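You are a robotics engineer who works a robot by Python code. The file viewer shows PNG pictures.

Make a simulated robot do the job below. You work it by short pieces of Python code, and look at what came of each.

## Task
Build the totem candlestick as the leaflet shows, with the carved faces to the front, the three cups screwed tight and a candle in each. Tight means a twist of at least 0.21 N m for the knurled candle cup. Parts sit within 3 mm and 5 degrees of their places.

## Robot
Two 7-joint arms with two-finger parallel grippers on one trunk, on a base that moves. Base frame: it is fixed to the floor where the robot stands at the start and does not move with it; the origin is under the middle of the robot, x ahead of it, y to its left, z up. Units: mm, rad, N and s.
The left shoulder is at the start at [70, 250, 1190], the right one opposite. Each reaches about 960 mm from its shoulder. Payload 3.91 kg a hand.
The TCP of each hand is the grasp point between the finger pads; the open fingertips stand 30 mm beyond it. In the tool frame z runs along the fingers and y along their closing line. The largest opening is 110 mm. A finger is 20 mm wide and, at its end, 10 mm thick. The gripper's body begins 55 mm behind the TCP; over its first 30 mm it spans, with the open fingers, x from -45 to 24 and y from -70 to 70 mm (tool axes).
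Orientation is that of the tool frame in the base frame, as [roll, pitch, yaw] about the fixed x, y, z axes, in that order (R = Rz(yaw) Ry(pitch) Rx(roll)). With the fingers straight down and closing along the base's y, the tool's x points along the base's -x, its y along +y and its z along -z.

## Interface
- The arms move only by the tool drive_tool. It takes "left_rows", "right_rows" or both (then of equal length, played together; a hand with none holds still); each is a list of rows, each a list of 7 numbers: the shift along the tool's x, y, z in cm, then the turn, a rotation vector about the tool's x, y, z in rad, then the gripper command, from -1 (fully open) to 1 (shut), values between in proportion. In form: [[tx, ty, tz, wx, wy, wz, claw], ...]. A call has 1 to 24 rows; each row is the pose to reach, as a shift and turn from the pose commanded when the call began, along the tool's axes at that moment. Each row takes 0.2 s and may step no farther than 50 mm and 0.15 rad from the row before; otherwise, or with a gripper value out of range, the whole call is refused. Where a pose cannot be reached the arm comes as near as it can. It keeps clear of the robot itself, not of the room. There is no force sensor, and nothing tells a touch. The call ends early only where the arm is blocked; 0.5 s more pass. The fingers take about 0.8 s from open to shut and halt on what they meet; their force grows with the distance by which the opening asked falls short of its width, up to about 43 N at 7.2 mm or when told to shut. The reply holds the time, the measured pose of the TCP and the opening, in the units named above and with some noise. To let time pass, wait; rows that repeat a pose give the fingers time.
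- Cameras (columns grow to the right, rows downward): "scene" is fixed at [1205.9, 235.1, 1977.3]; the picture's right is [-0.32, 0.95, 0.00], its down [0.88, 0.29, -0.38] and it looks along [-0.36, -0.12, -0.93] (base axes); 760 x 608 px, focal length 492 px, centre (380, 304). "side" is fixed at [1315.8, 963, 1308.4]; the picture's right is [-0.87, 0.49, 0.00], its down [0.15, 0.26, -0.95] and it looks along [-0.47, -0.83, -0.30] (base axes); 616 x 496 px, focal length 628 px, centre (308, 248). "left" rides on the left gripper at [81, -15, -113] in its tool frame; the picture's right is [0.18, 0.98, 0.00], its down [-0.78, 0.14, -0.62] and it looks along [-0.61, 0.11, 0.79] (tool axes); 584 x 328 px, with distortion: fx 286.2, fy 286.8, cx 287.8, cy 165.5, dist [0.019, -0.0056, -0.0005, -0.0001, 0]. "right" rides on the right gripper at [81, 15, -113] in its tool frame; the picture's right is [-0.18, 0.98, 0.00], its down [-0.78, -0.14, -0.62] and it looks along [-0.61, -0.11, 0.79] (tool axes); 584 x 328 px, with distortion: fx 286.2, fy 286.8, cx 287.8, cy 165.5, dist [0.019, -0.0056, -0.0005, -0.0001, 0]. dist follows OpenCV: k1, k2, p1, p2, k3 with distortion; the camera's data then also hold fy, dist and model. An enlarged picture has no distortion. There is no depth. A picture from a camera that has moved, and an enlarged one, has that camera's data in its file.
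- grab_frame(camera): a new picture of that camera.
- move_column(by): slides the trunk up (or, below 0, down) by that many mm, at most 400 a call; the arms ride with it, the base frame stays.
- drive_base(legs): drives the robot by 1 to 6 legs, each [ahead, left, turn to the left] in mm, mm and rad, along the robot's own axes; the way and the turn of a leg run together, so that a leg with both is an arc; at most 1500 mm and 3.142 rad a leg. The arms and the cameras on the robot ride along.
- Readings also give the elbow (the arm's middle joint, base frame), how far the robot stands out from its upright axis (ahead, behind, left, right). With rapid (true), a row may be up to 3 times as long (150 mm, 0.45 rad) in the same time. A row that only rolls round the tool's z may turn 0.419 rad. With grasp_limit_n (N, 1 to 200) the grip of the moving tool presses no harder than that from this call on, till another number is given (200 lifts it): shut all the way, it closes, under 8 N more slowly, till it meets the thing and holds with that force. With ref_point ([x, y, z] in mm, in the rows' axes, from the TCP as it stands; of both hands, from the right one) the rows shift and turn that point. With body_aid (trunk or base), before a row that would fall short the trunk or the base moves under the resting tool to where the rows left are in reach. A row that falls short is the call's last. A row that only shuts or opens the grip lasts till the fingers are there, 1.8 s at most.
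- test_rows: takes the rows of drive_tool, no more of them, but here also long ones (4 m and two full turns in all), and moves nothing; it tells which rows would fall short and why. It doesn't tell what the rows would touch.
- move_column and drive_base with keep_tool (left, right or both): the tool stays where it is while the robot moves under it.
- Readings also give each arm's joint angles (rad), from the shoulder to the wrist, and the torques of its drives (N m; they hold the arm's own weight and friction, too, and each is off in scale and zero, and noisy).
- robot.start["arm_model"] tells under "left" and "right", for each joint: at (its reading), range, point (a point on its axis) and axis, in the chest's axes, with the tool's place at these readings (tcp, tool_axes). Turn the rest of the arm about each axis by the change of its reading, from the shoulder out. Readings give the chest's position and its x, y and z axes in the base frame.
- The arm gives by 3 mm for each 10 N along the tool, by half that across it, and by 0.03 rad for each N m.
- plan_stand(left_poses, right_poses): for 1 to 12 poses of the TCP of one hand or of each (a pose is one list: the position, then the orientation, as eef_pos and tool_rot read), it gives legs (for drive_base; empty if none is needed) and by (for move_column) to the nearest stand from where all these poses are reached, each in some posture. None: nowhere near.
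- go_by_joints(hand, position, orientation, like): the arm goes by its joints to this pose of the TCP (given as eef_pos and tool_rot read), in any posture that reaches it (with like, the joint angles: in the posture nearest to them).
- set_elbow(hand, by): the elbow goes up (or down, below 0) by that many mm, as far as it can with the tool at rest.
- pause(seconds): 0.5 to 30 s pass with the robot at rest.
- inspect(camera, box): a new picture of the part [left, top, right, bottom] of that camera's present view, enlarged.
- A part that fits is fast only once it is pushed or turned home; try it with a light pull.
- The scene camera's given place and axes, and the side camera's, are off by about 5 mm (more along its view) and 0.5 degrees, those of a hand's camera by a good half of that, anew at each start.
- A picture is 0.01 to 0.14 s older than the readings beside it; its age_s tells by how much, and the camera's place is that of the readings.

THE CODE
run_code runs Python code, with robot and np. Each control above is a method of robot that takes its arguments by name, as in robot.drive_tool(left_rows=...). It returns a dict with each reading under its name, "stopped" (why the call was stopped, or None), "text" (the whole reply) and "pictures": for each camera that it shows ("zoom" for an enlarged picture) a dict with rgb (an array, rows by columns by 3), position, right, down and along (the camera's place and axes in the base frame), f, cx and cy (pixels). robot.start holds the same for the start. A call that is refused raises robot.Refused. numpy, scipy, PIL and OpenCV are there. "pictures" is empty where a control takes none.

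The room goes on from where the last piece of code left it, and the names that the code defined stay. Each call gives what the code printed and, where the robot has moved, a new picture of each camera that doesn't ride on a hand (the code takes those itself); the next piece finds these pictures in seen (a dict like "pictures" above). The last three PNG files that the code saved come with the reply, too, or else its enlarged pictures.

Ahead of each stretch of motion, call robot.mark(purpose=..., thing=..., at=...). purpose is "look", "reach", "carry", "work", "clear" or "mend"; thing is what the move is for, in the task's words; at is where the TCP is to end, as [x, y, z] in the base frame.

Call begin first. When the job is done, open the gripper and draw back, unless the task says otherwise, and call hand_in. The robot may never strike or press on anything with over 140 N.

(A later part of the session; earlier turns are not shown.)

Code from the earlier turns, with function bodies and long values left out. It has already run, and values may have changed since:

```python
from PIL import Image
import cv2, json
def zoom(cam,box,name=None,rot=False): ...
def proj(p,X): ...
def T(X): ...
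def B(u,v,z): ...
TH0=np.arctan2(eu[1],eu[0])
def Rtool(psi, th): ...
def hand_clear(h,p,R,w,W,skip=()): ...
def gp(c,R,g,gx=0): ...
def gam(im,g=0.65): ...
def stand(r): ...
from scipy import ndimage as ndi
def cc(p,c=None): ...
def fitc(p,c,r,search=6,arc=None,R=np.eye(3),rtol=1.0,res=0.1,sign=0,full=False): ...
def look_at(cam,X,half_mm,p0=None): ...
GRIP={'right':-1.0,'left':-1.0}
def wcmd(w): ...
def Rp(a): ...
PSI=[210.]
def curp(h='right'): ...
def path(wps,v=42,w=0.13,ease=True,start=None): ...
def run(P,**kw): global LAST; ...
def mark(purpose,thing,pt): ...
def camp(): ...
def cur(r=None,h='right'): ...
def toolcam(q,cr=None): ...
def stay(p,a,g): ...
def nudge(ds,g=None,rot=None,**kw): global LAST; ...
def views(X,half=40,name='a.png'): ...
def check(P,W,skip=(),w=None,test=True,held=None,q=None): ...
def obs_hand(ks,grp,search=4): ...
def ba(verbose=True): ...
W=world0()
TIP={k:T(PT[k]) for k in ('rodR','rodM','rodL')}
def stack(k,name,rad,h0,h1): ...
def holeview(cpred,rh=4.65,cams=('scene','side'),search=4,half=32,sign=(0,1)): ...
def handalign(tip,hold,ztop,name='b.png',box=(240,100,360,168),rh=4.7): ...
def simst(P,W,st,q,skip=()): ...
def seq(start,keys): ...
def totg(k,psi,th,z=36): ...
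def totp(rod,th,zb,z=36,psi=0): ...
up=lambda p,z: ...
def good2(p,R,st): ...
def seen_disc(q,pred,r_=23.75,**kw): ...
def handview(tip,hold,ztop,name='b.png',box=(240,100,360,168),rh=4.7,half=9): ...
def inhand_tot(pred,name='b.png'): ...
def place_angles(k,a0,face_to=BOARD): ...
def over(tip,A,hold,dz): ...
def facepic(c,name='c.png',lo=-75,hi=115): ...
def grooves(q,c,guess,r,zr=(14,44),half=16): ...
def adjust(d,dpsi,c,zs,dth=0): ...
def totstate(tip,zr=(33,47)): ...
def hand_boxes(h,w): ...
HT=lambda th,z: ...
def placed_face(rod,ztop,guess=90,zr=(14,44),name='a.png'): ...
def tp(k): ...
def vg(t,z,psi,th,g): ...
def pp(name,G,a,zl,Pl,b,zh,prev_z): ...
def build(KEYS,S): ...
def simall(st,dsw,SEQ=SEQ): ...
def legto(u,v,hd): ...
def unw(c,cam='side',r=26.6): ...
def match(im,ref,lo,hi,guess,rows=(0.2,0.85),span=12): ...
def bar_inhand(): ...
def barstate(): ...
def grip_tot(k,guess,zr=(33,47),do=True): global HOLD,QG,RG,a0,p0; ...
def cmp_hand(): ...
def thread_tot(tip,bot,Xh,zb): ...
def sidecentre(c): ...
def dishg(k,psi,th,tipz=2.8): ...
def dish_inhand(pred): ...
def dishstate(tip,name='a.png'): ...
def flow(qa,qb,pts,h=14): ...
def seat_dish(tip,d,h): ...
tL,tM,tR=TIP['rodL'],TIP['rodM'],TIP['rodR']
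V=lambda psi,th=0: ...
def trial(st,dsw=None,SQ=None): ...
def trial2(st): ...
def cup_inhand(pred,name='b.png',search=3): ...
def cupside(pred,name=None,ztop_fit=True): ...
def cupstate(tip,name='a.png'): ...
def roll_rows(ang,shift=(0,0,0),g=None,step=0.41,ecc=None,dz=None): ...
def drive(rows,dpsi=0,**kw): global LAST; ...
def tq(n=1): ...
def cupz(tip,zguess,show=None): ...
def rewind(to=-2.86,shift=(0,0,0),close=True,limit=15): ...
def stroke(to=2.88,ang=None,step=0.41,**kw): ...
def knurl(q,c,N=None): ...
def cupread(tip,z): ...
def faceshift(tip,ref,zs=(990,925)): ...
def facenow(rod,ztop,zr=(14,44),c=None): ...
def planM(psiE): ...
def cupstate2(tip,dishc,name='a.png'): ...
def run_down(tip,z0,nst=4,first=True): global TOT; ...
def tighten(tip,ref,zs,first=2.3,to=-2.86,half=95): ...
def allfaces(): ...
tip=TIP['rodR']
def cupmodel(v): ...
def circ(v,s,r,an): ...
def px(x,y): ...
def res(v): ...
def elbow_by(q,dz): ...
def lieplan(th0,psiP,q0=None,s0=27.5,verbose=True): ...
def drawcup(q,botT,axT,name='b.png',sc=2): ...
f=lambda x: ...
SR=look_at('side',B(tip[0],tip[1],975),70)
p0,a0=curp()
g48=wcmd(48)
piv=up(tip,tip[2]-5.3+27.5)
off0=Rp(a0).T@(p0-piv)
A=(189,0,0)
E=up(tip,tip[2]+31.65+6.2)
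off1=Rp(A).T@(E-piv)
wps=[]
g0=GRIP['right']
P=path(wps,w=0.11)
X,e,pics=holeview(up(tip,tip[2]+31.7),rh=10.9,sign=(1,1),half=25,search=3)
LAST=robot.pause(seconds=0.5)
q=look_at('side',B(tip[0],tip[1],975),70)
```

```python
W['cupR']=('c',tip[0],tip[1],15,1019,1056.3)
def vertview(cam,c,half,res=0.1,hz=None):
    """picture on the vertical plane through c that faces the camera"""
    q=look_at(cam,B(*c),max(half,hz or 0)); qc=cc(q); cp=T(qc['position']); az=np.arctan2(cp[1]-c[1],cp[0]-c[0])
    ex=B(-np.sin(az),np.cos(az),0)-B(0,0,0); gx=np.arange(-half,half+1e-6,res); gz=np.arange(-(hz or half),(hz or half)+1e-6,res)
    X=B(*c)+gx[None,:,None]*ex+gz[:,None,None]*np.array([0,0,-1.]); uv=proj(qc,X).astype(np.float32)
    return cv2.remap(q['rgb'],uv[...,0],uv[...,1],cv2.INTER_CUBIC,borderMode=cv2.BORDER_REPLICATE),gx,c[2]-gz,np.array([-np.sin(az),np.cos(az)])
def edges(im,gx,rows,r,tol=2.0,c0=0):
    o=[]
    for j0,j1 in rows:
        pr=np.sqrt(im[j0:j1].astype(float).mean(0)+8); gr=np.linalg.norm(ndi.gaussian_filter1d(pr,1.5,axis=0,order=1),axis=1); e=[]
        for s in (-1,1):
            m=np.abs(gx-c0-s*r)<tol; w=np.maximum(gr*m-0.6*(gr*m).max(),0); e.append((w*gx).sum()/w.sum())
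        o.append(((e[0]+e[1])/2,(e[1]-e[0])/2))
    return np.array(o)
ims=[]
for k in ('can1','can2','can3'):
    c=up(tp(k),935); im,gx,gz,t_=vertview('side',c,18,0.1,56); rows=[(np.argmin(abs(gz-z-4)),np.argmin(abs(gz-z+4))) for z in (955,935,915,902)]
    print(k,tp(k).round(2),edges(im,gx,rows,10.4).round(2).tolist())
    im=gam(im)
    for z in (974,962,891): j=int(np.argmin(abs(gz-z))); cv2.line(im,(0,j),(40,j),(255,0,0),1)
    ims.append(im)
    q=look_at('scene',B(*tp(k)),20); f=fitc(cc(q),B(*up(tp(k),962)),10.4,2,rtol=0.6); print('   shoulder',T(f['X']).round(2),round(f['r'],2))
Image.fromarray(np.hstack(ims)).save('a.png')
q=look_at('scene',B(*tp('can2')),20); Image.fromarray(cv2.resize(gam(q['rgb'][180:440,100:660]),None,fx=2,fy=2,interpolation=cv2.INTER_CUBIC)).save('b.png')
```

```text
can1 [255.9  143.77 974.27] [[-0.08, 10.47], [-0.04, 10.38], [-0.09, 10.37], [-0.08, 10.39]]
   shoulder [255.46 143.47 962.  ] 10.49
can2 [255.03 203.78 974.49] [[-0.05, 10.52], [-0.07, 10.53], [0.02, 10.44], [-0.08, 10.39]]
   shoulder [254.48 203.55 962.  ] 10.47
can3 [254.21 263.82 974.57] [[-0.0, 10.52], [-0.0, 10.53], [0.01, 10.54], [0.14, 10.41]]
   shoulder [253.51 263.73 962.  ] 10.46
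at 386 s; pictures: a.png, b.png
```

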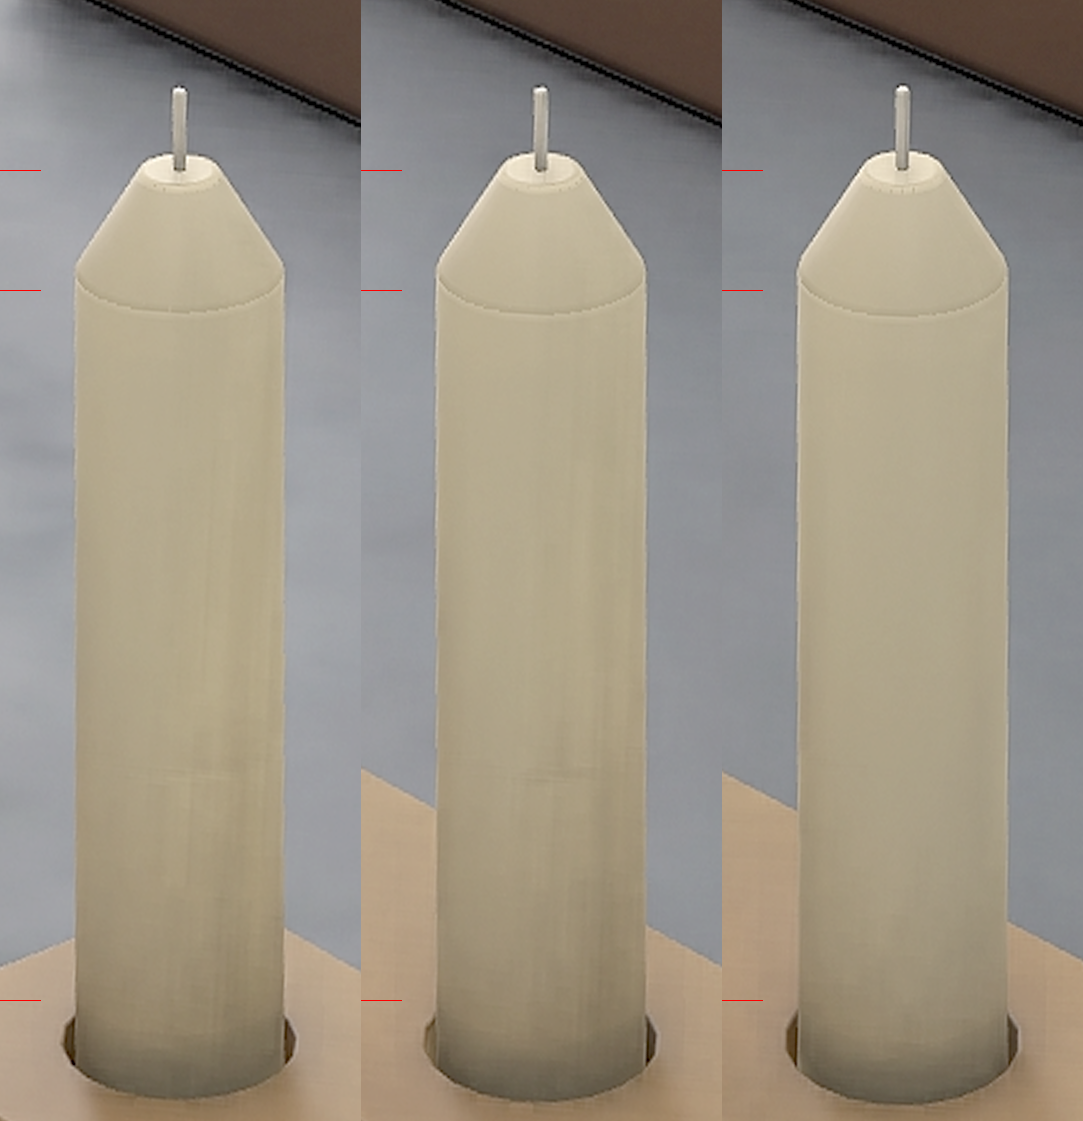

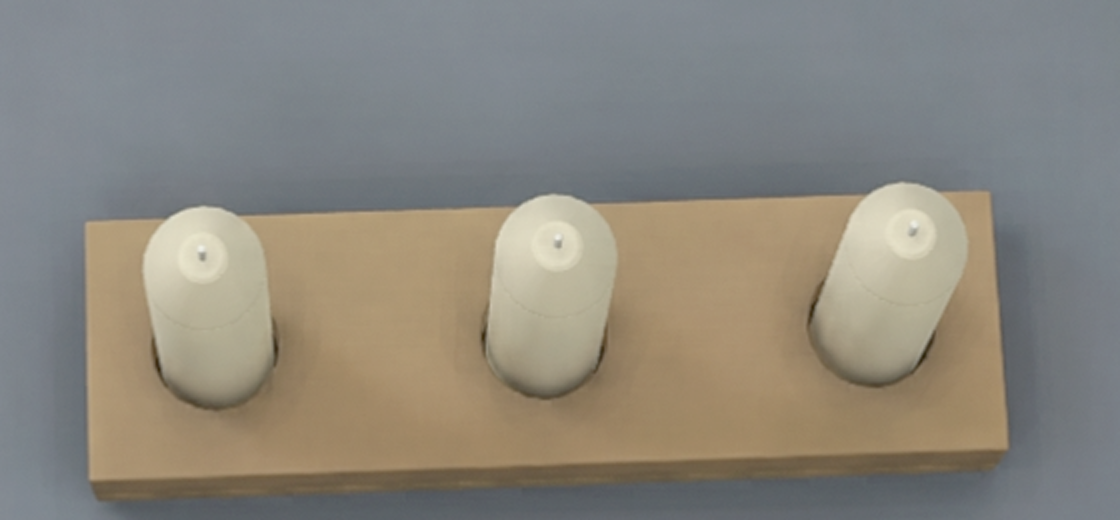

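```python
p0,a0=curp(); a0[0]=(a0[0]+180)%360-180; PSI[0]=a0[0]; qn=np.array(LAST['right_joint angles']); st0=stand(LAST); print(a0,st0)
W['holder']=('b',np.array([256,203.8,874.]),np.eye(3),np.array([24,84,13.]))
k1,k2,k3=tp('can1'),tp('can2'),tp('can3'); V=lambda psi,th=0:(psi,th)
def canseq(th=0):
    gq=lambda k,z:gp(up(k,z),Rtool(0,th),0)
    return [('can1',[(p0+[0,0,36],V(a0[0]+5)),((70,-60,1110),V(-75)),((200,90,1060),V(-15,th)),(gq(k1,1020),V(0,th)),(gq(k1,950),V(0,th))],None),
    ('R',[(gq(k1,1000),V(0,th)),((150,20,1130),V(-7,th)),(up(tR,1150),V(-15,th)),(up(tR,1116),V(-15,th))],None),
    ('can3',[(up(tR,1116)+[60,0,25],V(-15,th)),((190,130,1100),V(-5,th)),(gq(k3,1020),V(0,th)),(gq(k3,950),V(0,th))],'R'),
    ('L',[(gq(k3,1000),V(0,th)),((130,180,1130),V(-7,th)),(up(tL,1150),V(-15,th)),(up(tL,1116),V(-15,th))],None),
    ('can2',[(up(tL,1116)+[60,0,25],V(-15,th)),((190,170,1090),V(-5,th)),(gq(k2,1020),V(0,th)),(gq(k2,950),V(0,th))],'L'),
    ('M',[(gq(k2,1000),V(0,th)),((130,100,1190),V(-7,th)),(up(tM,1205),V(-15,th)),(up(tM,1171),V(-15,th))],None)]
def cansim(q,st,th=0):
    Wk={k:v for k,v in W.items() if k not in('can1','can2','can3')}; ks=canseq(th); SQ=seq((p0,a0),[(n,w) for n,w,_ in ks])
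    for (n,P_),(_,_,add) in zip(SQ,ks):
        if add: t=TIP['rod'+add]; Wk['candle'+add]=('c',t[0],t[1],10.5,1035,1150)
        q,s=simst(P_,Wk,st,q); print('   ',n,s,q.round(2).tolist())
for th in (0,15): print('th',th); cansim(qn,st0,th)
q1=elbow_by(qn,-35); print(q1.round(2)); cansim(q1,st0,0)
```

```text
[-1.13776739e+02  2.38289555e-01  4.57652506e-03] (np.float64(-604.5169023544842), np.float64(304.0652639939967), np.float64(29.81570601963987), np.float64(1348.6))
th 0
    can1 c48cupM m0.53/j7 dq0.16 q6 1.22 [1.11, 0.88, -1.32, 0.9, -1.73, 1.32, 0.52]
    R c60cupM m0.45/j6 dq0.12 q6 1.32 [1.15, 1.91, -1.4, 1.91, -1.52, 1.32, 0.79]
    can3 c68cupM m0.45/j6 dq0.13 q6 1.35 [1.16, 0.68, -1.31, 0.81, -1.8, 1.35, 0.64]
    L c73cupM m0.38/j6 dq0.16 q6 1.39 [1.14, 1.54, -1.26, 2.08, -1.64, 1.48, 1.32]
    can2 c10candleL m0.42/j6 dq0.17 q6 1.34 [1.12, 0.79, -1.29, 0.87, -1.78, 1.34, 0.59]
    M c23candleL m0.29/j6 dq0.11 q6 1.38 [1.23, 1.77, -1.25, 2.04, -1.52, 1.53, 1.06]
th 15
    can1 c39cupM m0.53/j7 dq0.16 q6 1.09 [1.06, 1.0, -1.34, 1.16, -1.92, 1.09, 0.74]
    R c52cupM m0.45/j4 dq0.11 q6 1.10 [1.13, 1.99, -1.43, 2.06, -1.76, 1.1, 0.95]
    can3 c52cupM m0.50/j4 dq0.11 q6 1.13 [1.1, 0.79, -1.32, 1.09, -2.02, 1.17, 0.87]
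    L c60cupM m0.28/j4 dq0.14 q6 1.21 [1.13, 1.58, -1.29, 2.23, -1.93, 1.42, 1.48]
    can2 c9candleL m0.34/j4 dq0.14 q6 1.14 [1.07, 0.9, -1.31, 1.14, -1.99, 1.14, 0.81]
    M c20candleL m0.32/j4 dq0.11 q6 1.17 [1.23, 1.84, -1.28, 2.19, -1.76, 1.38, 1.18]
[ 1.38  1.88 -1.69  1.9  -1.62  1.27  2.52]
    can1 c69cupM m0.53/j7 dq0.16 q6 1.23 [1.25, 0.89, -1.6, 0.9, -1.55, 1.23, 0.53]
    R c82cupM m0.48/j6 dq0.12 q6 1.26 [1.48, 1.9, -1.62, 1.91, -1.59, 1.43, 0.79]
    can3 c94cupM m0.50/j6 dq0.13 q6 1.25 [1.27, 0.69, -1.61, 0.81, -1.58, 1.25, 0.65]
    L c102cupM m0.42/j4 dq0.16 q6 1.29 [1.49, 1.55, -1.62, 2.08, -1.63, 1.47, 1.32]
    can2 c34candleL m0.48/j6 dq0.17 q6 1.23 [1.27, 0.8, -1.63, 0.87, -1.56, 1.23, 0.6]
    M c48candleL m0.31/j6 dq0.11 q6 1.26 [1.63, 1.76, -1.59, 2.04, -1.56, 1.61, 1.06]
at 386 s; pictures: none, as the robot has not moved
```

```python
def canseq(th=0):
    gq=lambda k,z:gp(up(k,z),Rtool(0,th),0)
    return [('can2',[(p0+[0,0,36],V(a0[0]+5)),((75,-55,1115),V(-75)),((200,140,1070),V(-15,th)),(gq(k2,1020),V(0,th)),(gq(k2,950),V(0,th))],None),
    ('R',[(gq(k2,1000),V(0,th)),((150,50,1140),V(-7,th)),(up(tR,1150),V(-15,th)),(up(tR,1116),V(-15,th))],None),
    ('can3',[(up(tR,1116)+[60,0,25],V(-15,th)),((190,130,1100),V(-5,th)),(gq(k3,1020),V(0,th)),(gq(k3,950),V(0,th))],'R'),
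    ('L',[(gq(k3,1000),V(0,th)),((130,180,1130),V(-7,th)),(up(tL,1150),V(-15,th)),(up(tL,1116),V(-15,th))],None),
    ('can1',[(up(tL,1116)+[60,0,25],V(-15,th)),((190,130,1090),V(-5,th)),(gq(k1,1020),V(0,th)),(gq(k1,950),V(0,th))],'L'),
    ('M',[(gq(k1,1000),V(0,th)),((130,60,1190),V(-7,th)),(up(tM,1205),V(-15,th)),(up(tM,1171),V(-15,th))],None)]
cansim(qn,st0,0); cansim(qn,np.array(st0)+[0,0,0,35],0)
```

```text
can2 c56cupM m0.50/j6 dq0.15 q6 1.22 [1.14, 0.79, -1.31, 0.87, -1.77, 1.34, 0.59]
    R c65cupM m0.41/j6 dq0.11 q6 1.32 [1.15, 1.91, -1.4, 1.91, -1.52, 1.32, 0.79]
    can3 c68cupM m0.45/j6 dq0.13 q6 1.35 [1.16, 0.68, -1.31, 0.81, -1.8, 1.35, 0.64]
    L c73cupM m0.38/j6 dq0.16 q6 1.39 [1.14, 1.54, -1.26, 2.08, -1.64, 1.48, 1.32]
    can1 c34candleL m0.42/j6 dq0.16 q6 1.33 [1.1, 0.88, -1.28, 0.9, -1.75, 1.33, 0.52]
    M c46candleL m0.31/j6 dq0.12 q6 1.36 [1.23, 1.77, -1.26, 2.04, -1.52, 1.53, 1.06]
    can2 c80cupM m0.52/j7 dq0.16 q6 1.13 [1.12, 0.75, -1.37, 0.79, -1.73, 1.27, 0.56]
    R c88cupM m0.50/j6 dq0.12 q6 1.23 [1.13, 1.88, -1.47, 1.9, -1.55, 1.23, 0.8]
    can3 c96cupM m0.53/j6 dq0.14 q6 1.27 [1.14, 0.63, -1.37, 0.72, -1.76, 1.28, 0.6]
    L c101cupM m0.44/j4 dq0.17 q6 1.31 [1.14, 1.53, -1.36, 2.07, -1.69, 1.39, 1.33]
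    can1 c41candleL m0.49/j4 dq0.17 q6 1.25 [1.09, 0.84, -1.35, 0.82, -1.7, 1.25, 0.49]
    M c55candleL m0.40/j6 dq0.12 q6 1.29 [1.23, 1.76, -1.35, 2.04, -1.56, 1.45, 1.06]
at 386 s; pictures: none, as the robot has not moved
```

```python
g46=wcmd(46); g38=wcmd(38); Ag=(0,0,0); G=up(k2,950); f=lambda x:(a0[0]+x*(0-a0[0]),0,0)
wps=[(p0+[0,0,26],f(0.02),g46),(np.array([35,-80,1112]),f(0.17),g46),(np.array([150,50,1100]),f(0.58),g38),(G+[-14,-20,92],f(0.94),g38),(G+[0,0,58],Ag,g38),(G,Ag,g38)]
g0=GRIP['right']; GRIP['right']=g46; P=path(wps,w=0.143); GRIP['right']=g0
q=check(P,W)
```

```text
17 rows; hand clearance 7.7 cupR at row 0; [7, 18, 25, 22, 20, 27, 45, 66, 90, 104, 81, 64, 47, 26, 8, 8, 8]
arm clearance (np.float64(56.1), 'cupM', 16) joint margin (np.float64(0.48), 6, 10) max step 0.17 err 0.0000 min q6 1.22 end q [1.14, 0.79, -1.32, 0.87, -1.77, 1.33, 0.59] elbow [ -54.   21. 1230.]
every row is in reach
at 386 s; pictures: scene, side
```

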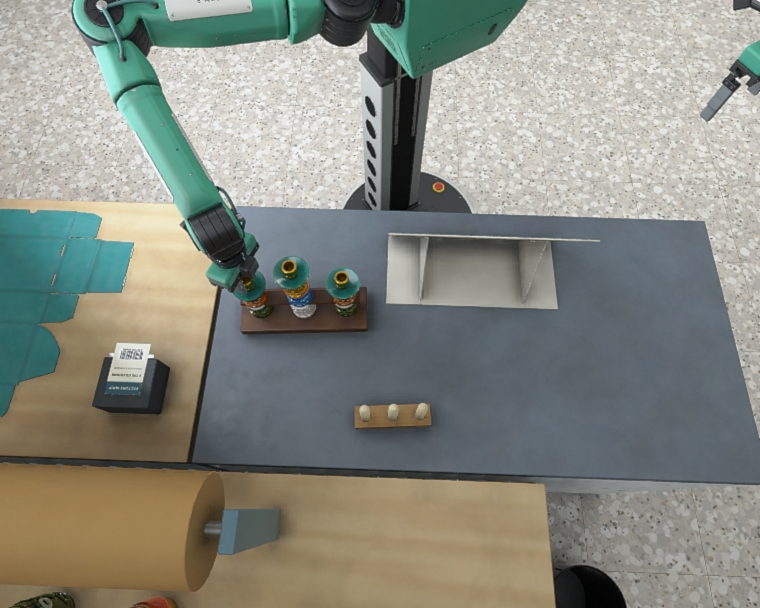

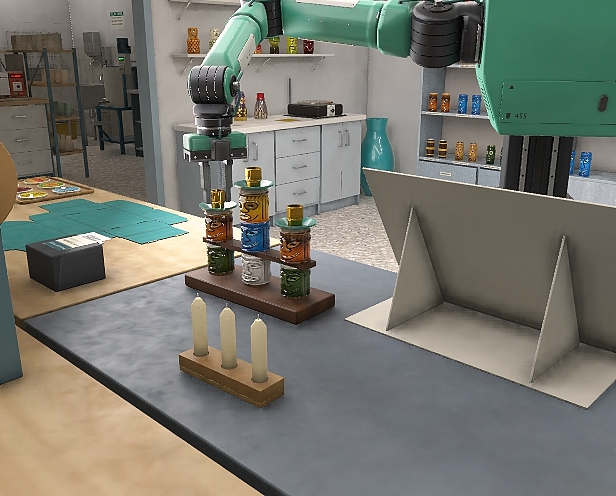

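```python
g42=wcmd(42)
wps=[(p0+[0,0,26],f(0.02),g46),(np.array([35,-80,1112]),f(0.17),g46),(np.array([150,55,1105]),f(0.6),g42),(G+[-12,-14,105],f(0.95),g42),(G+[0,0,72],Ag,g42),(G+[0,0,25],Ag,g42),(G,Ag,g42)]
g0=GRIP['right']; GRIP['right']=g46; P=path(wps,w=0.143,v=38); GRIP['right']=g0
q=check(P,W,test=False)
mark('clear','candle cup',P[1][0]); run([(p0,Rp(a0),g46,a0[0])])
mark('reach','candle',G); run(P)
def can_inhand(top,name='b.png'):
    """wax top (small flat) and shoulder of the candle in the tool frame"""
    p0,R0=cur(); q=zoom('right',[200,110,400,222]); tc=toolcam(q)
    f=fitc(tc,R0.T@(top-[0,0,10]-p0),10.5,4,R=R0.T,rtol=0.6); Xs=tc['position']+(f['X']-tc['position'])*10.5/f['r']
    im=gam(q['rgb']).copy()
    for a in np.linspace(0,2*np.pi,40): cv2.circle(im,tuple(np.round(proj(tc,f['X']+R0.T@[f['r']*np.cos(a),f['r']*np.sin(a),0])).astype(int)),1,(255,0,0))
    Image.fromarray(np.hstack([im,gam(camp()['rgb'])[:im.shape[0]]])).save(name); print('shoulder in tool',f['X'].round(2),'scaled',Xs.round(2),round(f['r'],2),round(f['e'],2),'expected',(R0.T@(top-[0,0,10]-p0)).round(2)); return f['X'],q
can_inhand(up(k2,974.2)); views(up(k2,940),55,'a.png')
```

```text
18 rows; hand clearance 7.7 cupR at row 0; [7, 17, 25, 23, 19, 22, 35, 56, 78, 104, 96, 80, 67, 49, 24, 10, 10, 10]
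arm clearance (np.float64(55.7), 'cupM', 17) joint margin (np.float64(0.46), 6, 11) max step 0.16 err 0.0000 min q6 1.21 end q [1.13, 0.79, -1.31, 0.87, -1.77, 1.34, 0.59] elbow [ -54.   21. 1230.]
t 386.7 stop None tcp [  -1.3 -100.2 1061.6] ang [-1.1427e+02  2.7000e-01 -7.0000e-02] w 45.9 sw 21 q [1.07, 1.88, -1.47, 1.9, -1.55, 1.17, 2.54] tq [2.72, 13.14, 8.72, -0.85, -0.1, 0.07, 0.09] chz 1346.8
t 390.6 stop None tcp [254.  204.6 951.1] ang [-0.41  0.11  0.15] w 42.9 sw -1 q [1.15, 0.82, -1.34, 0.93, -1.75, 1.33, 0.62] tq [18.18, 9.4, 7.2, 1.53, -0.25, -0.24, 0.09] chz 1345.1
shoulder in tool [  2.72   2.64 -13.12] scaled [  2.94   2.66 -13.39] 10.53 0.22 expected [  1.03   0.79 -13.12]
at 391 s; pictures: scene, side, b.png, a.png
```

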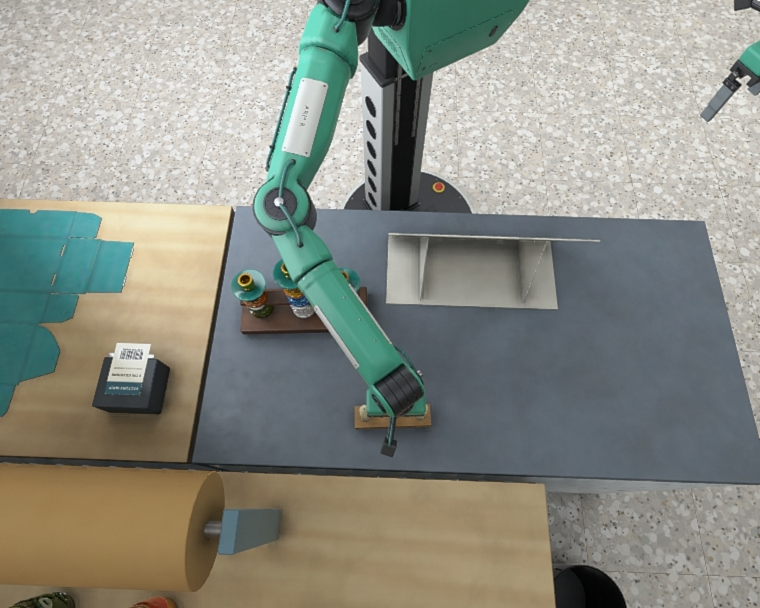

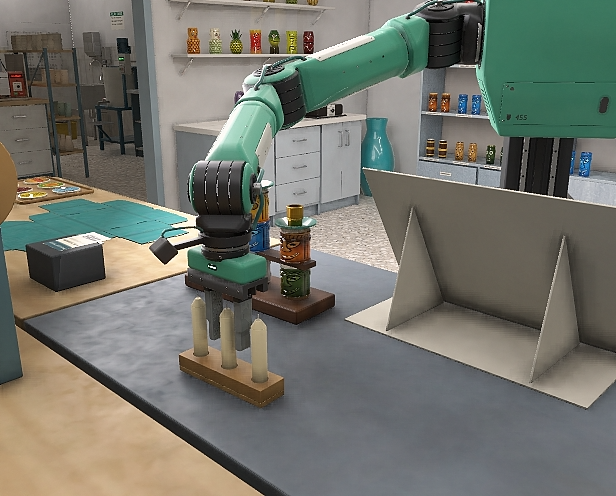

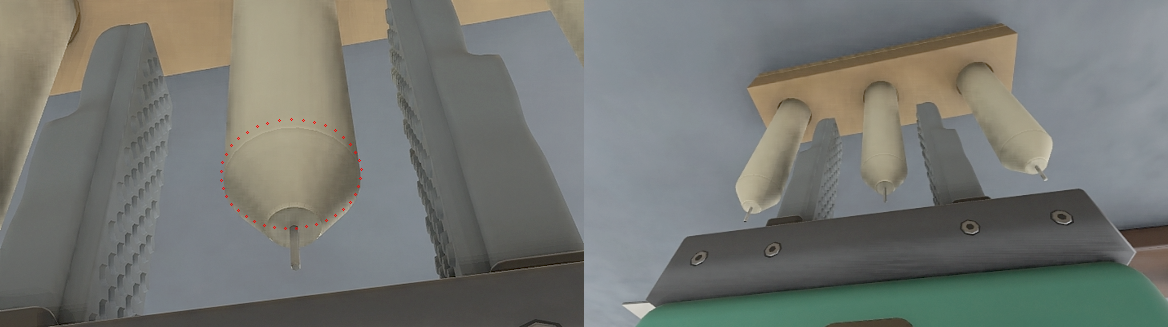

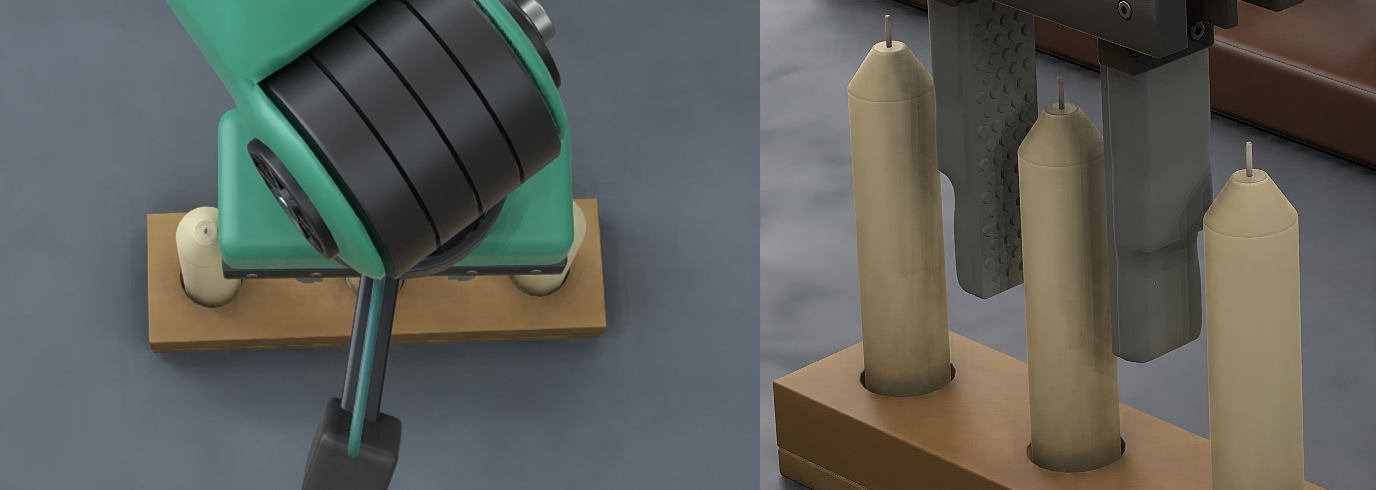

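```python
p0,R0=cur(); d=R0@np.array([0,2.1,0])
nudge([d,d],g=[wcmd(31),1.0],grasp_limit_n=20)
p0,a0=curp(); RG=Rp(a0); h,QG=can_inhand(up(k2,974.2))
im,gx,gz,t_=vertview('side',up(k2,935),18,0.1,56); rows=[(np.argmin(abs(gz-z-4)),np.argmin(abs(gz-z+4))) for z in (915,902)]; print(edges(im,gx,rows,10.4).round(2)); Image.fromarray(gam(im)).save('a.png')
CUP={}
for k,z in (('rodR',1056.1),('rodM',1111.0),('rodL',1056.1)):
    try:
        X,e,pics=holeview(up(TIP[k],z),rh=10.9,sign=(1,1),half=25,search=2); print(k,(X-TIP[k]).round(2),e,[round(f['r'],2) for q,f in pics]); CUP[k]=X
    except Exception as ex: print(k,ex)
```

```text
t 392.4 stop None tcp [255.5 202.3 952.5] ang [-0.41  0.15  0.14] w 19.7 sw -3 q [1.15, 0.83, -1.34, 0.93, -1.75, 1.33, 0.62] tq [18.16, 8.36, 7.15, 1.03, -0.19, 0.01, 0.07] chz 1345.1
shoulder in tool [ -0.82   0.1  -11.73] scaled [ -0.86   0.09 -11.68] 10.49 0.11 expected [ -0.43  -1.53 -11.72]
[[ 0.51 10.33]
 [ 0.48 10.38]]
rodR [-1.57  2.27 28.74] [2.91 2.91] [np.float64(10.85), np.float64(11.51)]
rodM [ 0.03 -0.29 26.41] [0.02 0.02] [np.float64(10.85), np.float64(12.17)]
rodL [-0.17  0.06 26.38] [0. 0.] [np.float64(10.8), np.float64(10.84)]
at 392 s; pictures: scene, side, b.png, a.png
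```

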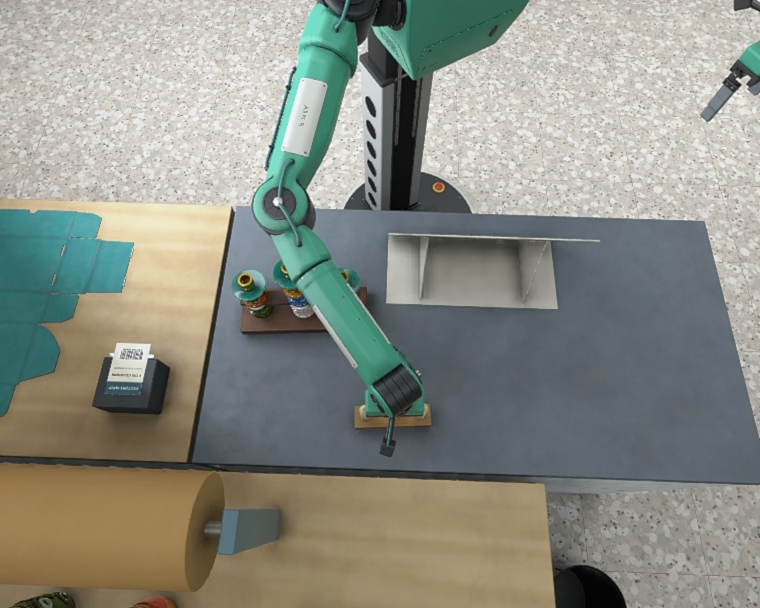

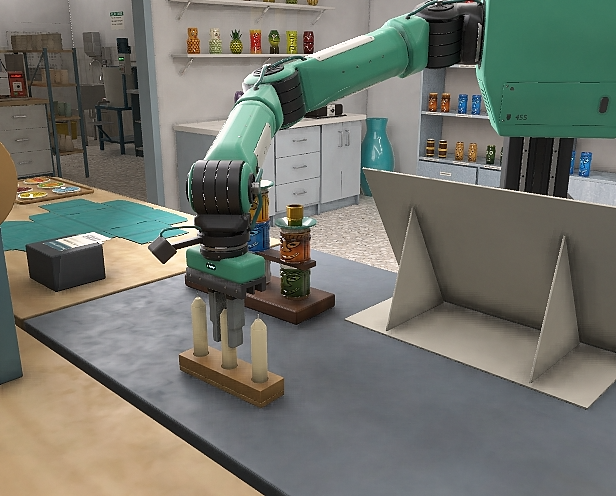

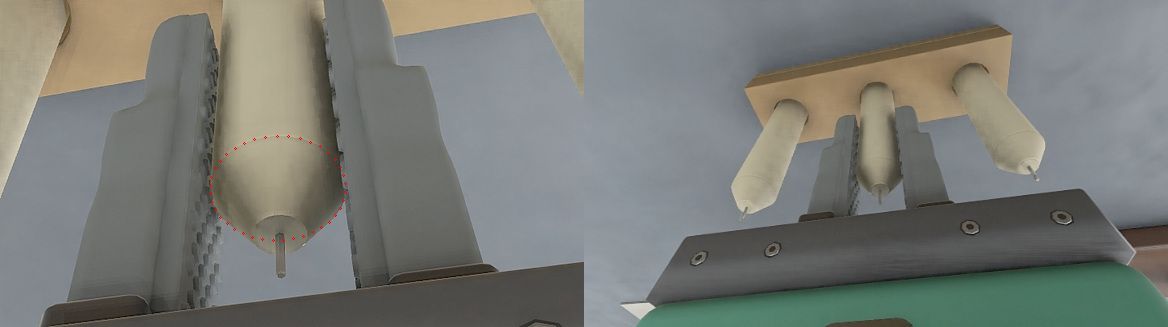

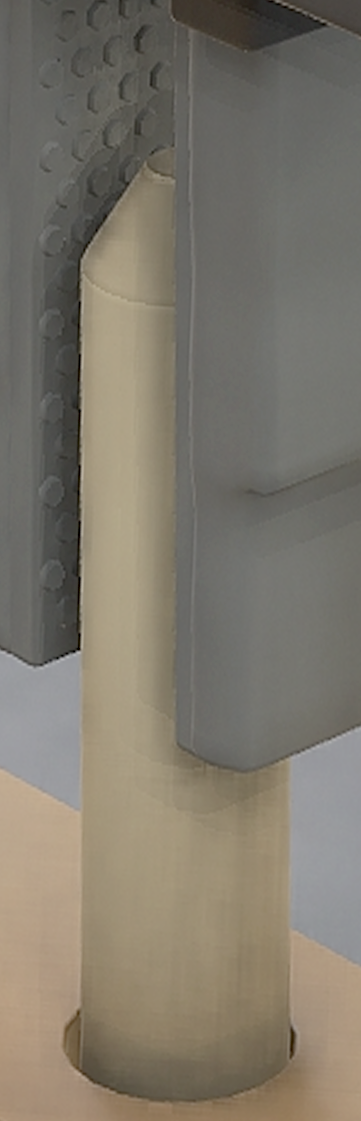

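```python
tip=TIP['rodR']; q=look_at('scene',B(*up(tip,1056)),20); CUP['rodR']=T(fitc(cc(q),B(*up(tip,1056.0)),10.9,2,rtol=0.5,sign=1)['X']); print(CUP['rodR']-tip)
HOLDB=np.array([h[0]-1.3,0,p0[2]-861]); W.pop('can2',None); cupc=CUP['rodR']
A=(-15,a0[1],a0[2]); H=up(cupc,cupc[2]+3)-Rp(A)@HOLDB; f=lambda x:(a0[0]+x*(A[0]-a0[0]),a0[1],a0[2])
P=path([(p0+[0,0,42],f(0),None),(p0+[-22,-12,95],f(0.1),None),(np.array([130,35,1150]),f(0.6),None),(H+[40,32,14],f(0.92),None),(H+[10,8,5],A,None),(H,A,None)],v=38)
P=[(p0+[0,0,6],RG,1.0,a0[0])]+P
q=check(P,W,held=(HOLDB,10.5,0,110),w=20,test=False); print([p.round(1).tolist() for p,_,_,_ in P[:4]])
```

```text
[-0.25055944 -0.07787827 26.31408112]
16 rows; hand clearance 20.3 can1 at row 0; [20, 23, 26, 34, 58, 85, 108, 132, 114, 91, 73, 62, 53, 50, 52, 54]
held clearance (np.float64(-5.994890840241851), 'holder') [-5, -5, 30, 32, 29, 38, 63, 93, 110, 91, 63, 41, 30, 27, 7, 2]
arm clearance (np.float64(58.9), 'cupM', 0) joint margin (np.float64(0.41), 6, 8) max step 0.12 err 0.0001 min q6 1.34 end q [1.23, 1.93, -1.36, 1.92, -1.5, 1.43, 0.78] elbow [-328. -266. 1390.]
[[255.5, 202.3, 958.5], [255.5, 202.3, 972.7], [253.1, 201.1, 1009.1], [237.4, 192.8, 1041.2]]
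at 392 s; pictures: 1399_zoom.png
```

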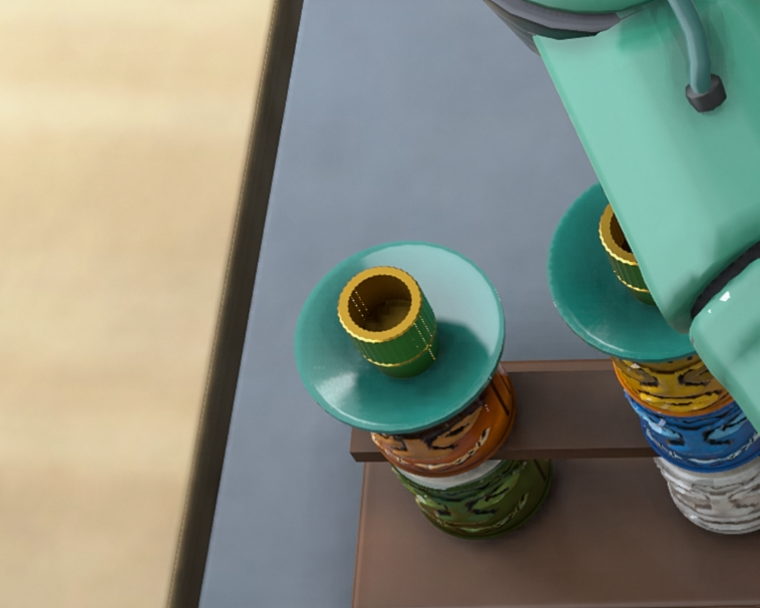

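```python
mark('carry','candle',H-[0,0,30]); run(P); print(LAST['right_gripper_width'])
c=up(cupc,cupc[2]+15); im1,gx,gz,t1=vertview('side',c,22,0.1,35); im2,gx,gz,t2=vertview('scene',c,22,0.1,35)
Image.fromarray(np.hstack([gam(im1),gam(im2)])).save('a.png')
q=look_at('right',B(*c),15,camp()); Image.fromarray(gam(q['rgb'])).save('b.png'); views(c,30,'c.png')
```

```text
t 396.1 stop None tcp [   2.4 -103.4 1148.6] ang [-14.42   0.17   0.27] w 19.7 sw 10 q [1.19, 1.94, -1.32, 1.91, -1.48, 1.41, 0.76] tq [1.78, 11.5, 9.14, -0.74, -0.02, -0.18, 0.02] chz 1343.5
19.7
at 396 s; pictures: scene, side, a.png, b.png, c.png
```

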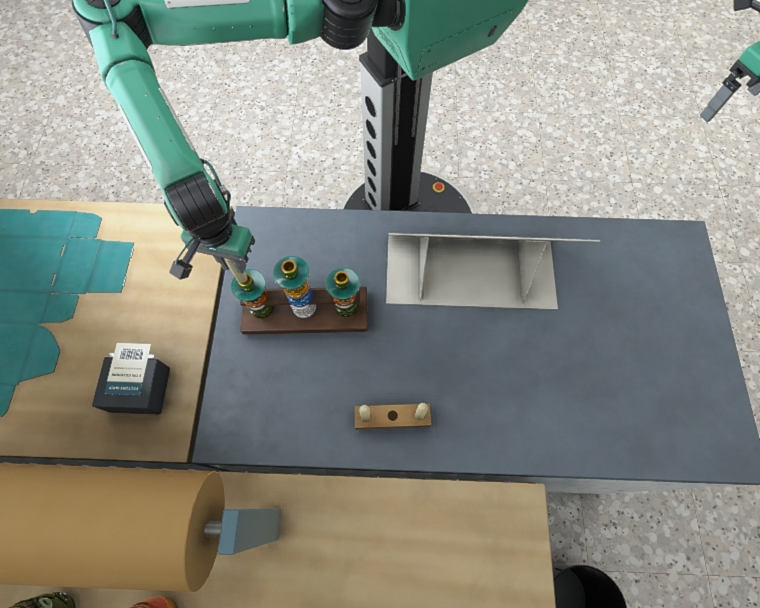

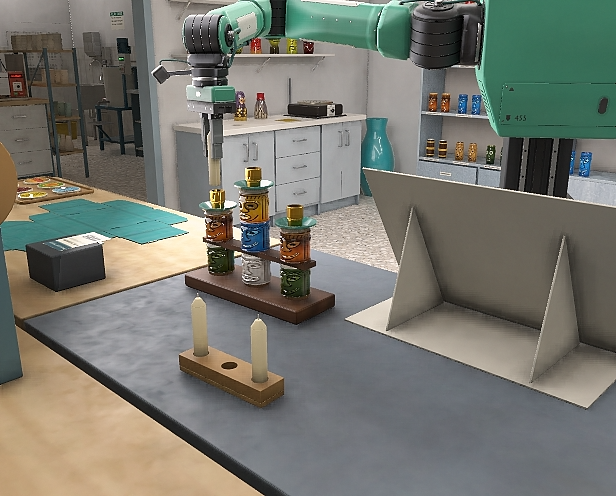

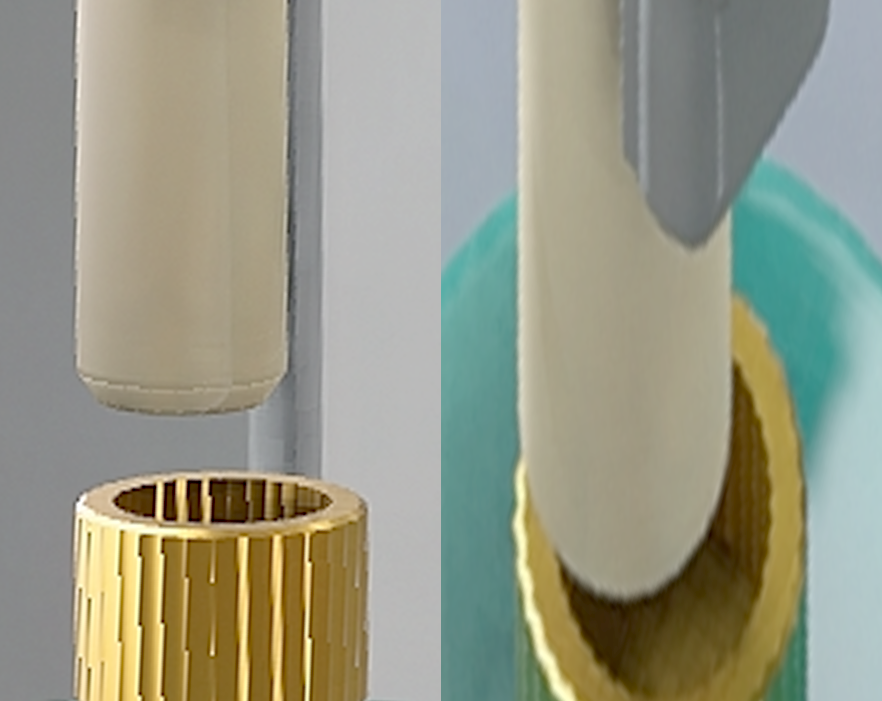

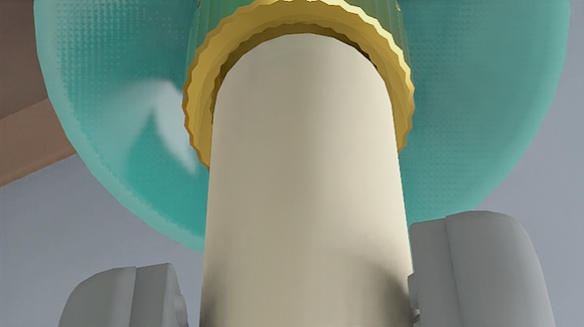

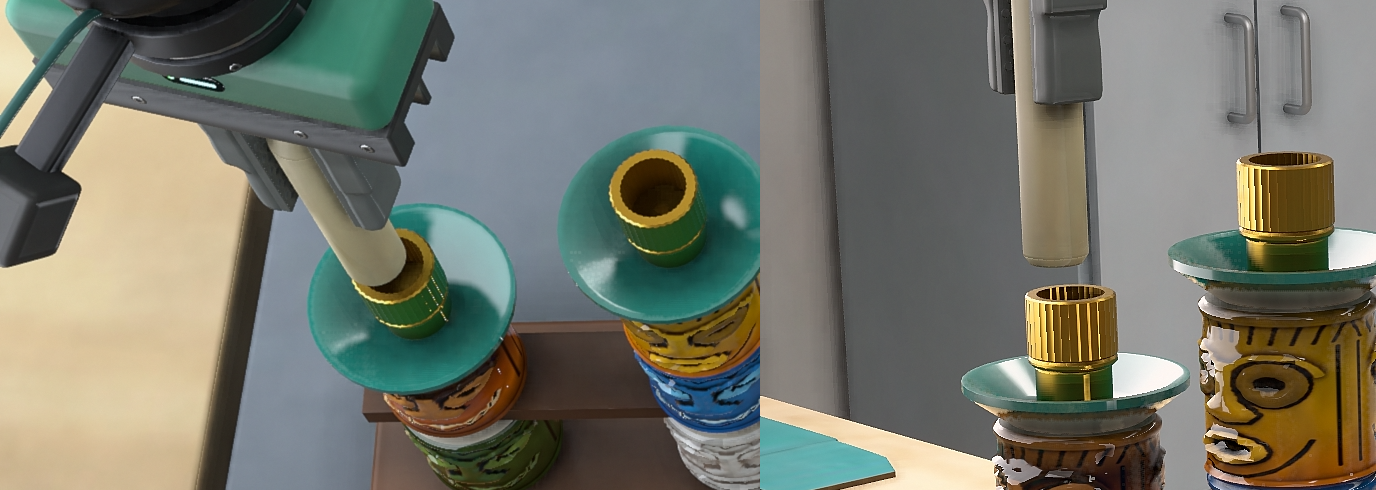

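```python
def vview(q,c,half,hz,res=0.1):
    qc=cc(q); cp=T(qc['position']); az=np.arctan2(cp[1]-c[1],cp[0]-c[0])
    ex=B(-np.sin(az),np.cos(az),0)-B(0,0,0); gx=np.arange(-half,half+1e-6,res); gz=np.arange(-hz,hz+1e-6,res)
    X=B(*c)+gx[None,:,None]*ex+gz[:,None,None]*np.array([0,0,-1.]); uv=proj(qc,X).astype(np.float32)
    return cv2.remap(q['rgb'],uv[...,0],uv[...,1],cv2.INTER_CUBIC,borderMode=cv2.BORDER_REPLICATE),gx,c[2]-gz,np.array([-np.sin(az),np.cos(az)])
def canlat(im,gx,gz,z0,z1,guess=0,span=6):
    j0,j1=int(np.argmin(abs(gz-z1))),int(np.argmin(abs(gz-z0))); f=np.sqrt(im[j0:j1].astype(float)+8)
    gr=np.median(np.linalg.norm(ndi.gaussian_filter1d(f,1.5,axis=1,order=1),axis=2),0)
    cs=np.arange(guess-span,guess+span,0.05); sc=[np.sqrt(np.interp(c-10.55,gx,gr)*np.interp(c+10.55,gx,gr)) for c in cs]; c0=cs[int(np.argmax(sc))]; e=[]
    for s in (-1,1):
        m=np.abs(gx-c0-s*10.55)<0.6; w=np.maximum(gr*m-0.5*(gr*m).max(),0); e.append((w*gx).sum()/w.sum())
    return (e[0]+e[1])/2,(e[1]-e[0])/2
def canstate(cupc,zf,name='a.png'):
    """foot of the held candle against the cup's mouth; zf: about the foot's height"""
    c=up(cupc,cupc[2]+15); rows=[]; ims=[]
    for cam,(z0,z1) in (('side',(5,20)),('scene',(4,14)),('right',(6,22))):
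        q=look_at(cam,B(*c),35 if cam!='right' else 20,camp() if cam=='right' else None); cq=c
        if cam=='right':
            cp=T(cc(q)['position']); az=np.arctan2(cp[1]-c[1],cp[0]-c[0])+TH0
            f=fitc(cc(q),B(*up(cupc,cupc[2]-0.7)),14.35,4,rtol=0.6,arc=lambda a:np.cos(a-az)>-0.3); cq=up(T(f['X']),c[2]); print('   cup in hand camera',(T(f['X'])-cupc)[:2].round(2),round(f['r'],2))
        im,gx,gz,t_=vview(q,cq,22,35); l,r_=canlat(im,gx,gz,max(zf,cupc[2])+z0,max(zf,cupc[2])+z1); rows.append((t_,l)); print('  ',cam,'lateral %.2f r %.2f'%(l,r_),t_.round(2))
        if cam=='side':
            i=int(np.argmin(abs(gx-l))); col=np.sqrt(im[:,i-15:i+15].astype(float).mean(1)+8); gr=np.linalg.norm(ndi.gaussian_filter1d(col,1.5,axis=0,order=1),axis=1); m=np.abs(gz-(zf-1.9))<3; zs_=gz[np.argmax(gr*m)]; el=(T(cc(q)['position'])[2]-zs_)/np.linalg.norm(T(cc(q)['position'])[:2]-c[:2]); zf2=zs_+9*el
        im=gam(im); cv2.line(im,(220,0),(220,700),(255,0,0),1)
        for s in (-1,1): cv2.line(im,(int(220+10*(l+s*r_)),0),(int(220+10*(l+s*r_)),200),(0,0,255),1)
        ims.append(im)
    Image.fromarray(np.hstack(ims)).save(name)
    A_=np.array([r[0] for r in rows]); b_=np.array([r[1] for r in rows]); x=np.linalg.lstsq(A_,b_,rcond=None)[0]; print('foot - cup',x.round(2),'residuals',(A_@x-b_).round(2),'gap %.1f'%(zf2-cupc[2])); return x,zf2-cupc[2]
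x,gap=canstate(cupc,1066.5); p1,R1=cur(); print('pose pred',(p1+R1@HOLDB-cupc).round(2))
```

```text
side lateral -3.87 r 10.57 [-0.75  0.66]
   scene lateral -3.70 r 10.66 [-0.52  0.85]
   cup in hand camera [-0.96 -0.57] 14.52
   right lateral 0.04 r 10.54 [0.4  0.92]
foot - cup [ 3.88 -1.71] residuals [-0.18  0.22 -0.07] gap 10.2
pose pred [ 2.14 -2.27  1.08]
at 396 s; pictures: a.png
```

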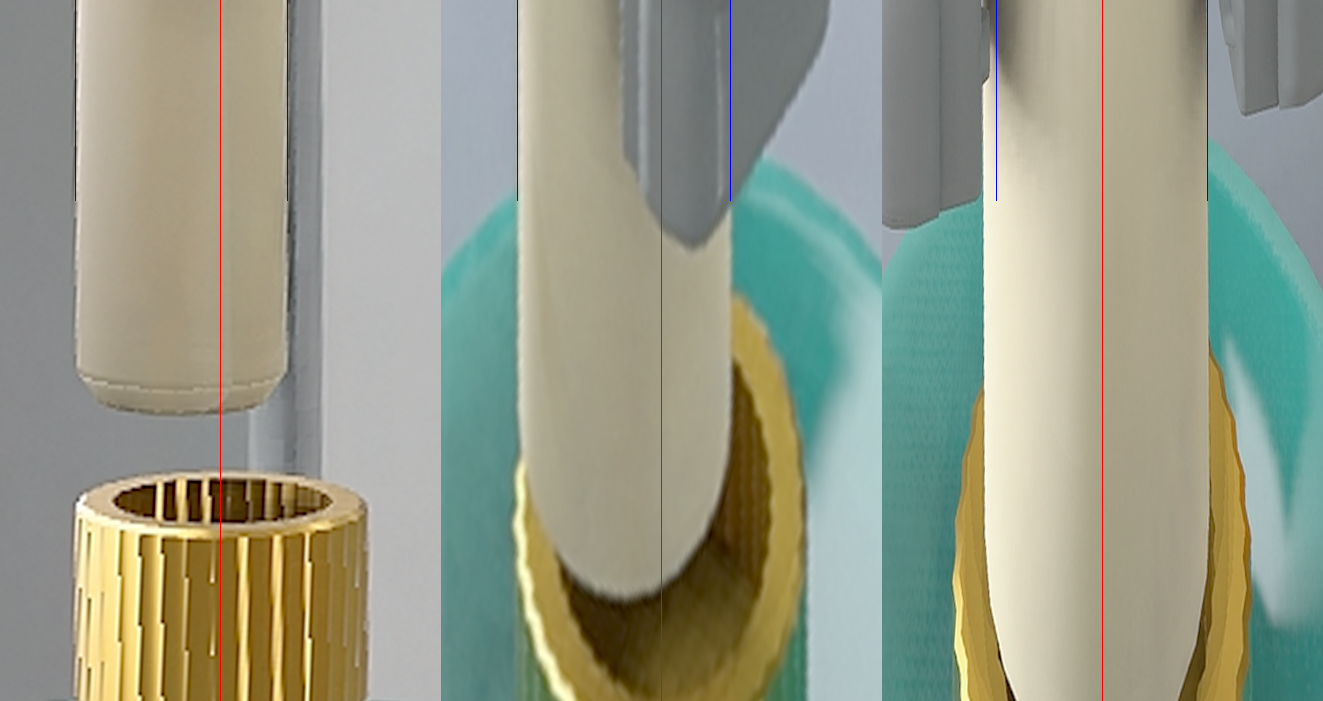

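```python
def canlat(im,gx,gz,z0,z1,guess=0,span=6):
    j0,j1=int(np.argmin(abs(gz-z1))),int(np.argmin(abs(gz-z0))); f=np.sqrt(im[j0:j1].astype(float)+8)
    gr=np.median(np.linalg.norm(ndi.gaussian_filter1d(f,1.5,axis=1,order=1),axis=2),0); cs=np.arange(guess-span,guess+span,0.05)
    _,c0,r0=max((np.interp(c-r,gx,gr)*np.interp(c+r,gx,gr),c,r) for c in cs for r in np.arange(10.2,11.4,0.1)); e=[]
    for s in (-1,1):
        m=np.abs(gx-c0-s*r0)<0.5; w=np.maximum(gr*m-0.5*(gr*m).max(),0); e.append((w*gx).sum()/w.sum())
    return (e[0]+e[1])/2,(e[1]-e[0])/2
x,gap=canstate(cupc,1066.3)
zA=cur()[0][2]; QH=zoom('right',[200,110,400,222])
nudge([[-x[0],-x[1],-z] for z in (4,7.5,10,12.5,15.2)])
p1,R1=cur(); print('sank',zA-p1[2]); x2,_=canstate(cupc,1051); q=zoom('right',[200,110,400,222]); print(flow(QH,q,[(281,255),(280,140)]))
```

```text
side lateral -3.87 r 10.57 [-0.75  0.66]
   scene lateral -3.70 r 10.66 [-0.52  0.85]
   cup in hand camera [-0.96 -0.56] 14.52
   right lateral -0.67 r 11.23 [0.4  0.92]
foot - cup [ 3.33 -2.19] residuals [-0.08  0.09 -0.03] gap 10.2
t 397.3 stop None tcp [-7.0000e-01 -1.0070e+02  1.1338e+03] ang [-14.42   0.05   0.27] w 19.7 sw 11 q [1.19, 1.93, -1.36, 1.92, -1.49, 1.38, 0.77] tq [1.99, 10.37, 9.43, -1.39, -0.12, -0.17, 0.03] chz 1342.0
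sank 14.814488489569158
   side lateral -0.14 r 10.50 [-0.75  0.66]
   scene lateral 0.08 r 10.62 [-0.52  0.85]
   cup in hand camera [-1.05 -0.32] 14.48
   right lateral 0.10 r 10.65 [0.39 0.92]
foot - cup [0.15 0.08] residuals [ 0.08 -0.09  0.03] gap -2.0
[(np.float64(0.0), np.float64(0.0), 0.99), (np.float64(0.0), np.float64(0.0), 0.97)]
at 397 s; pictures: scene, side, a.png
```

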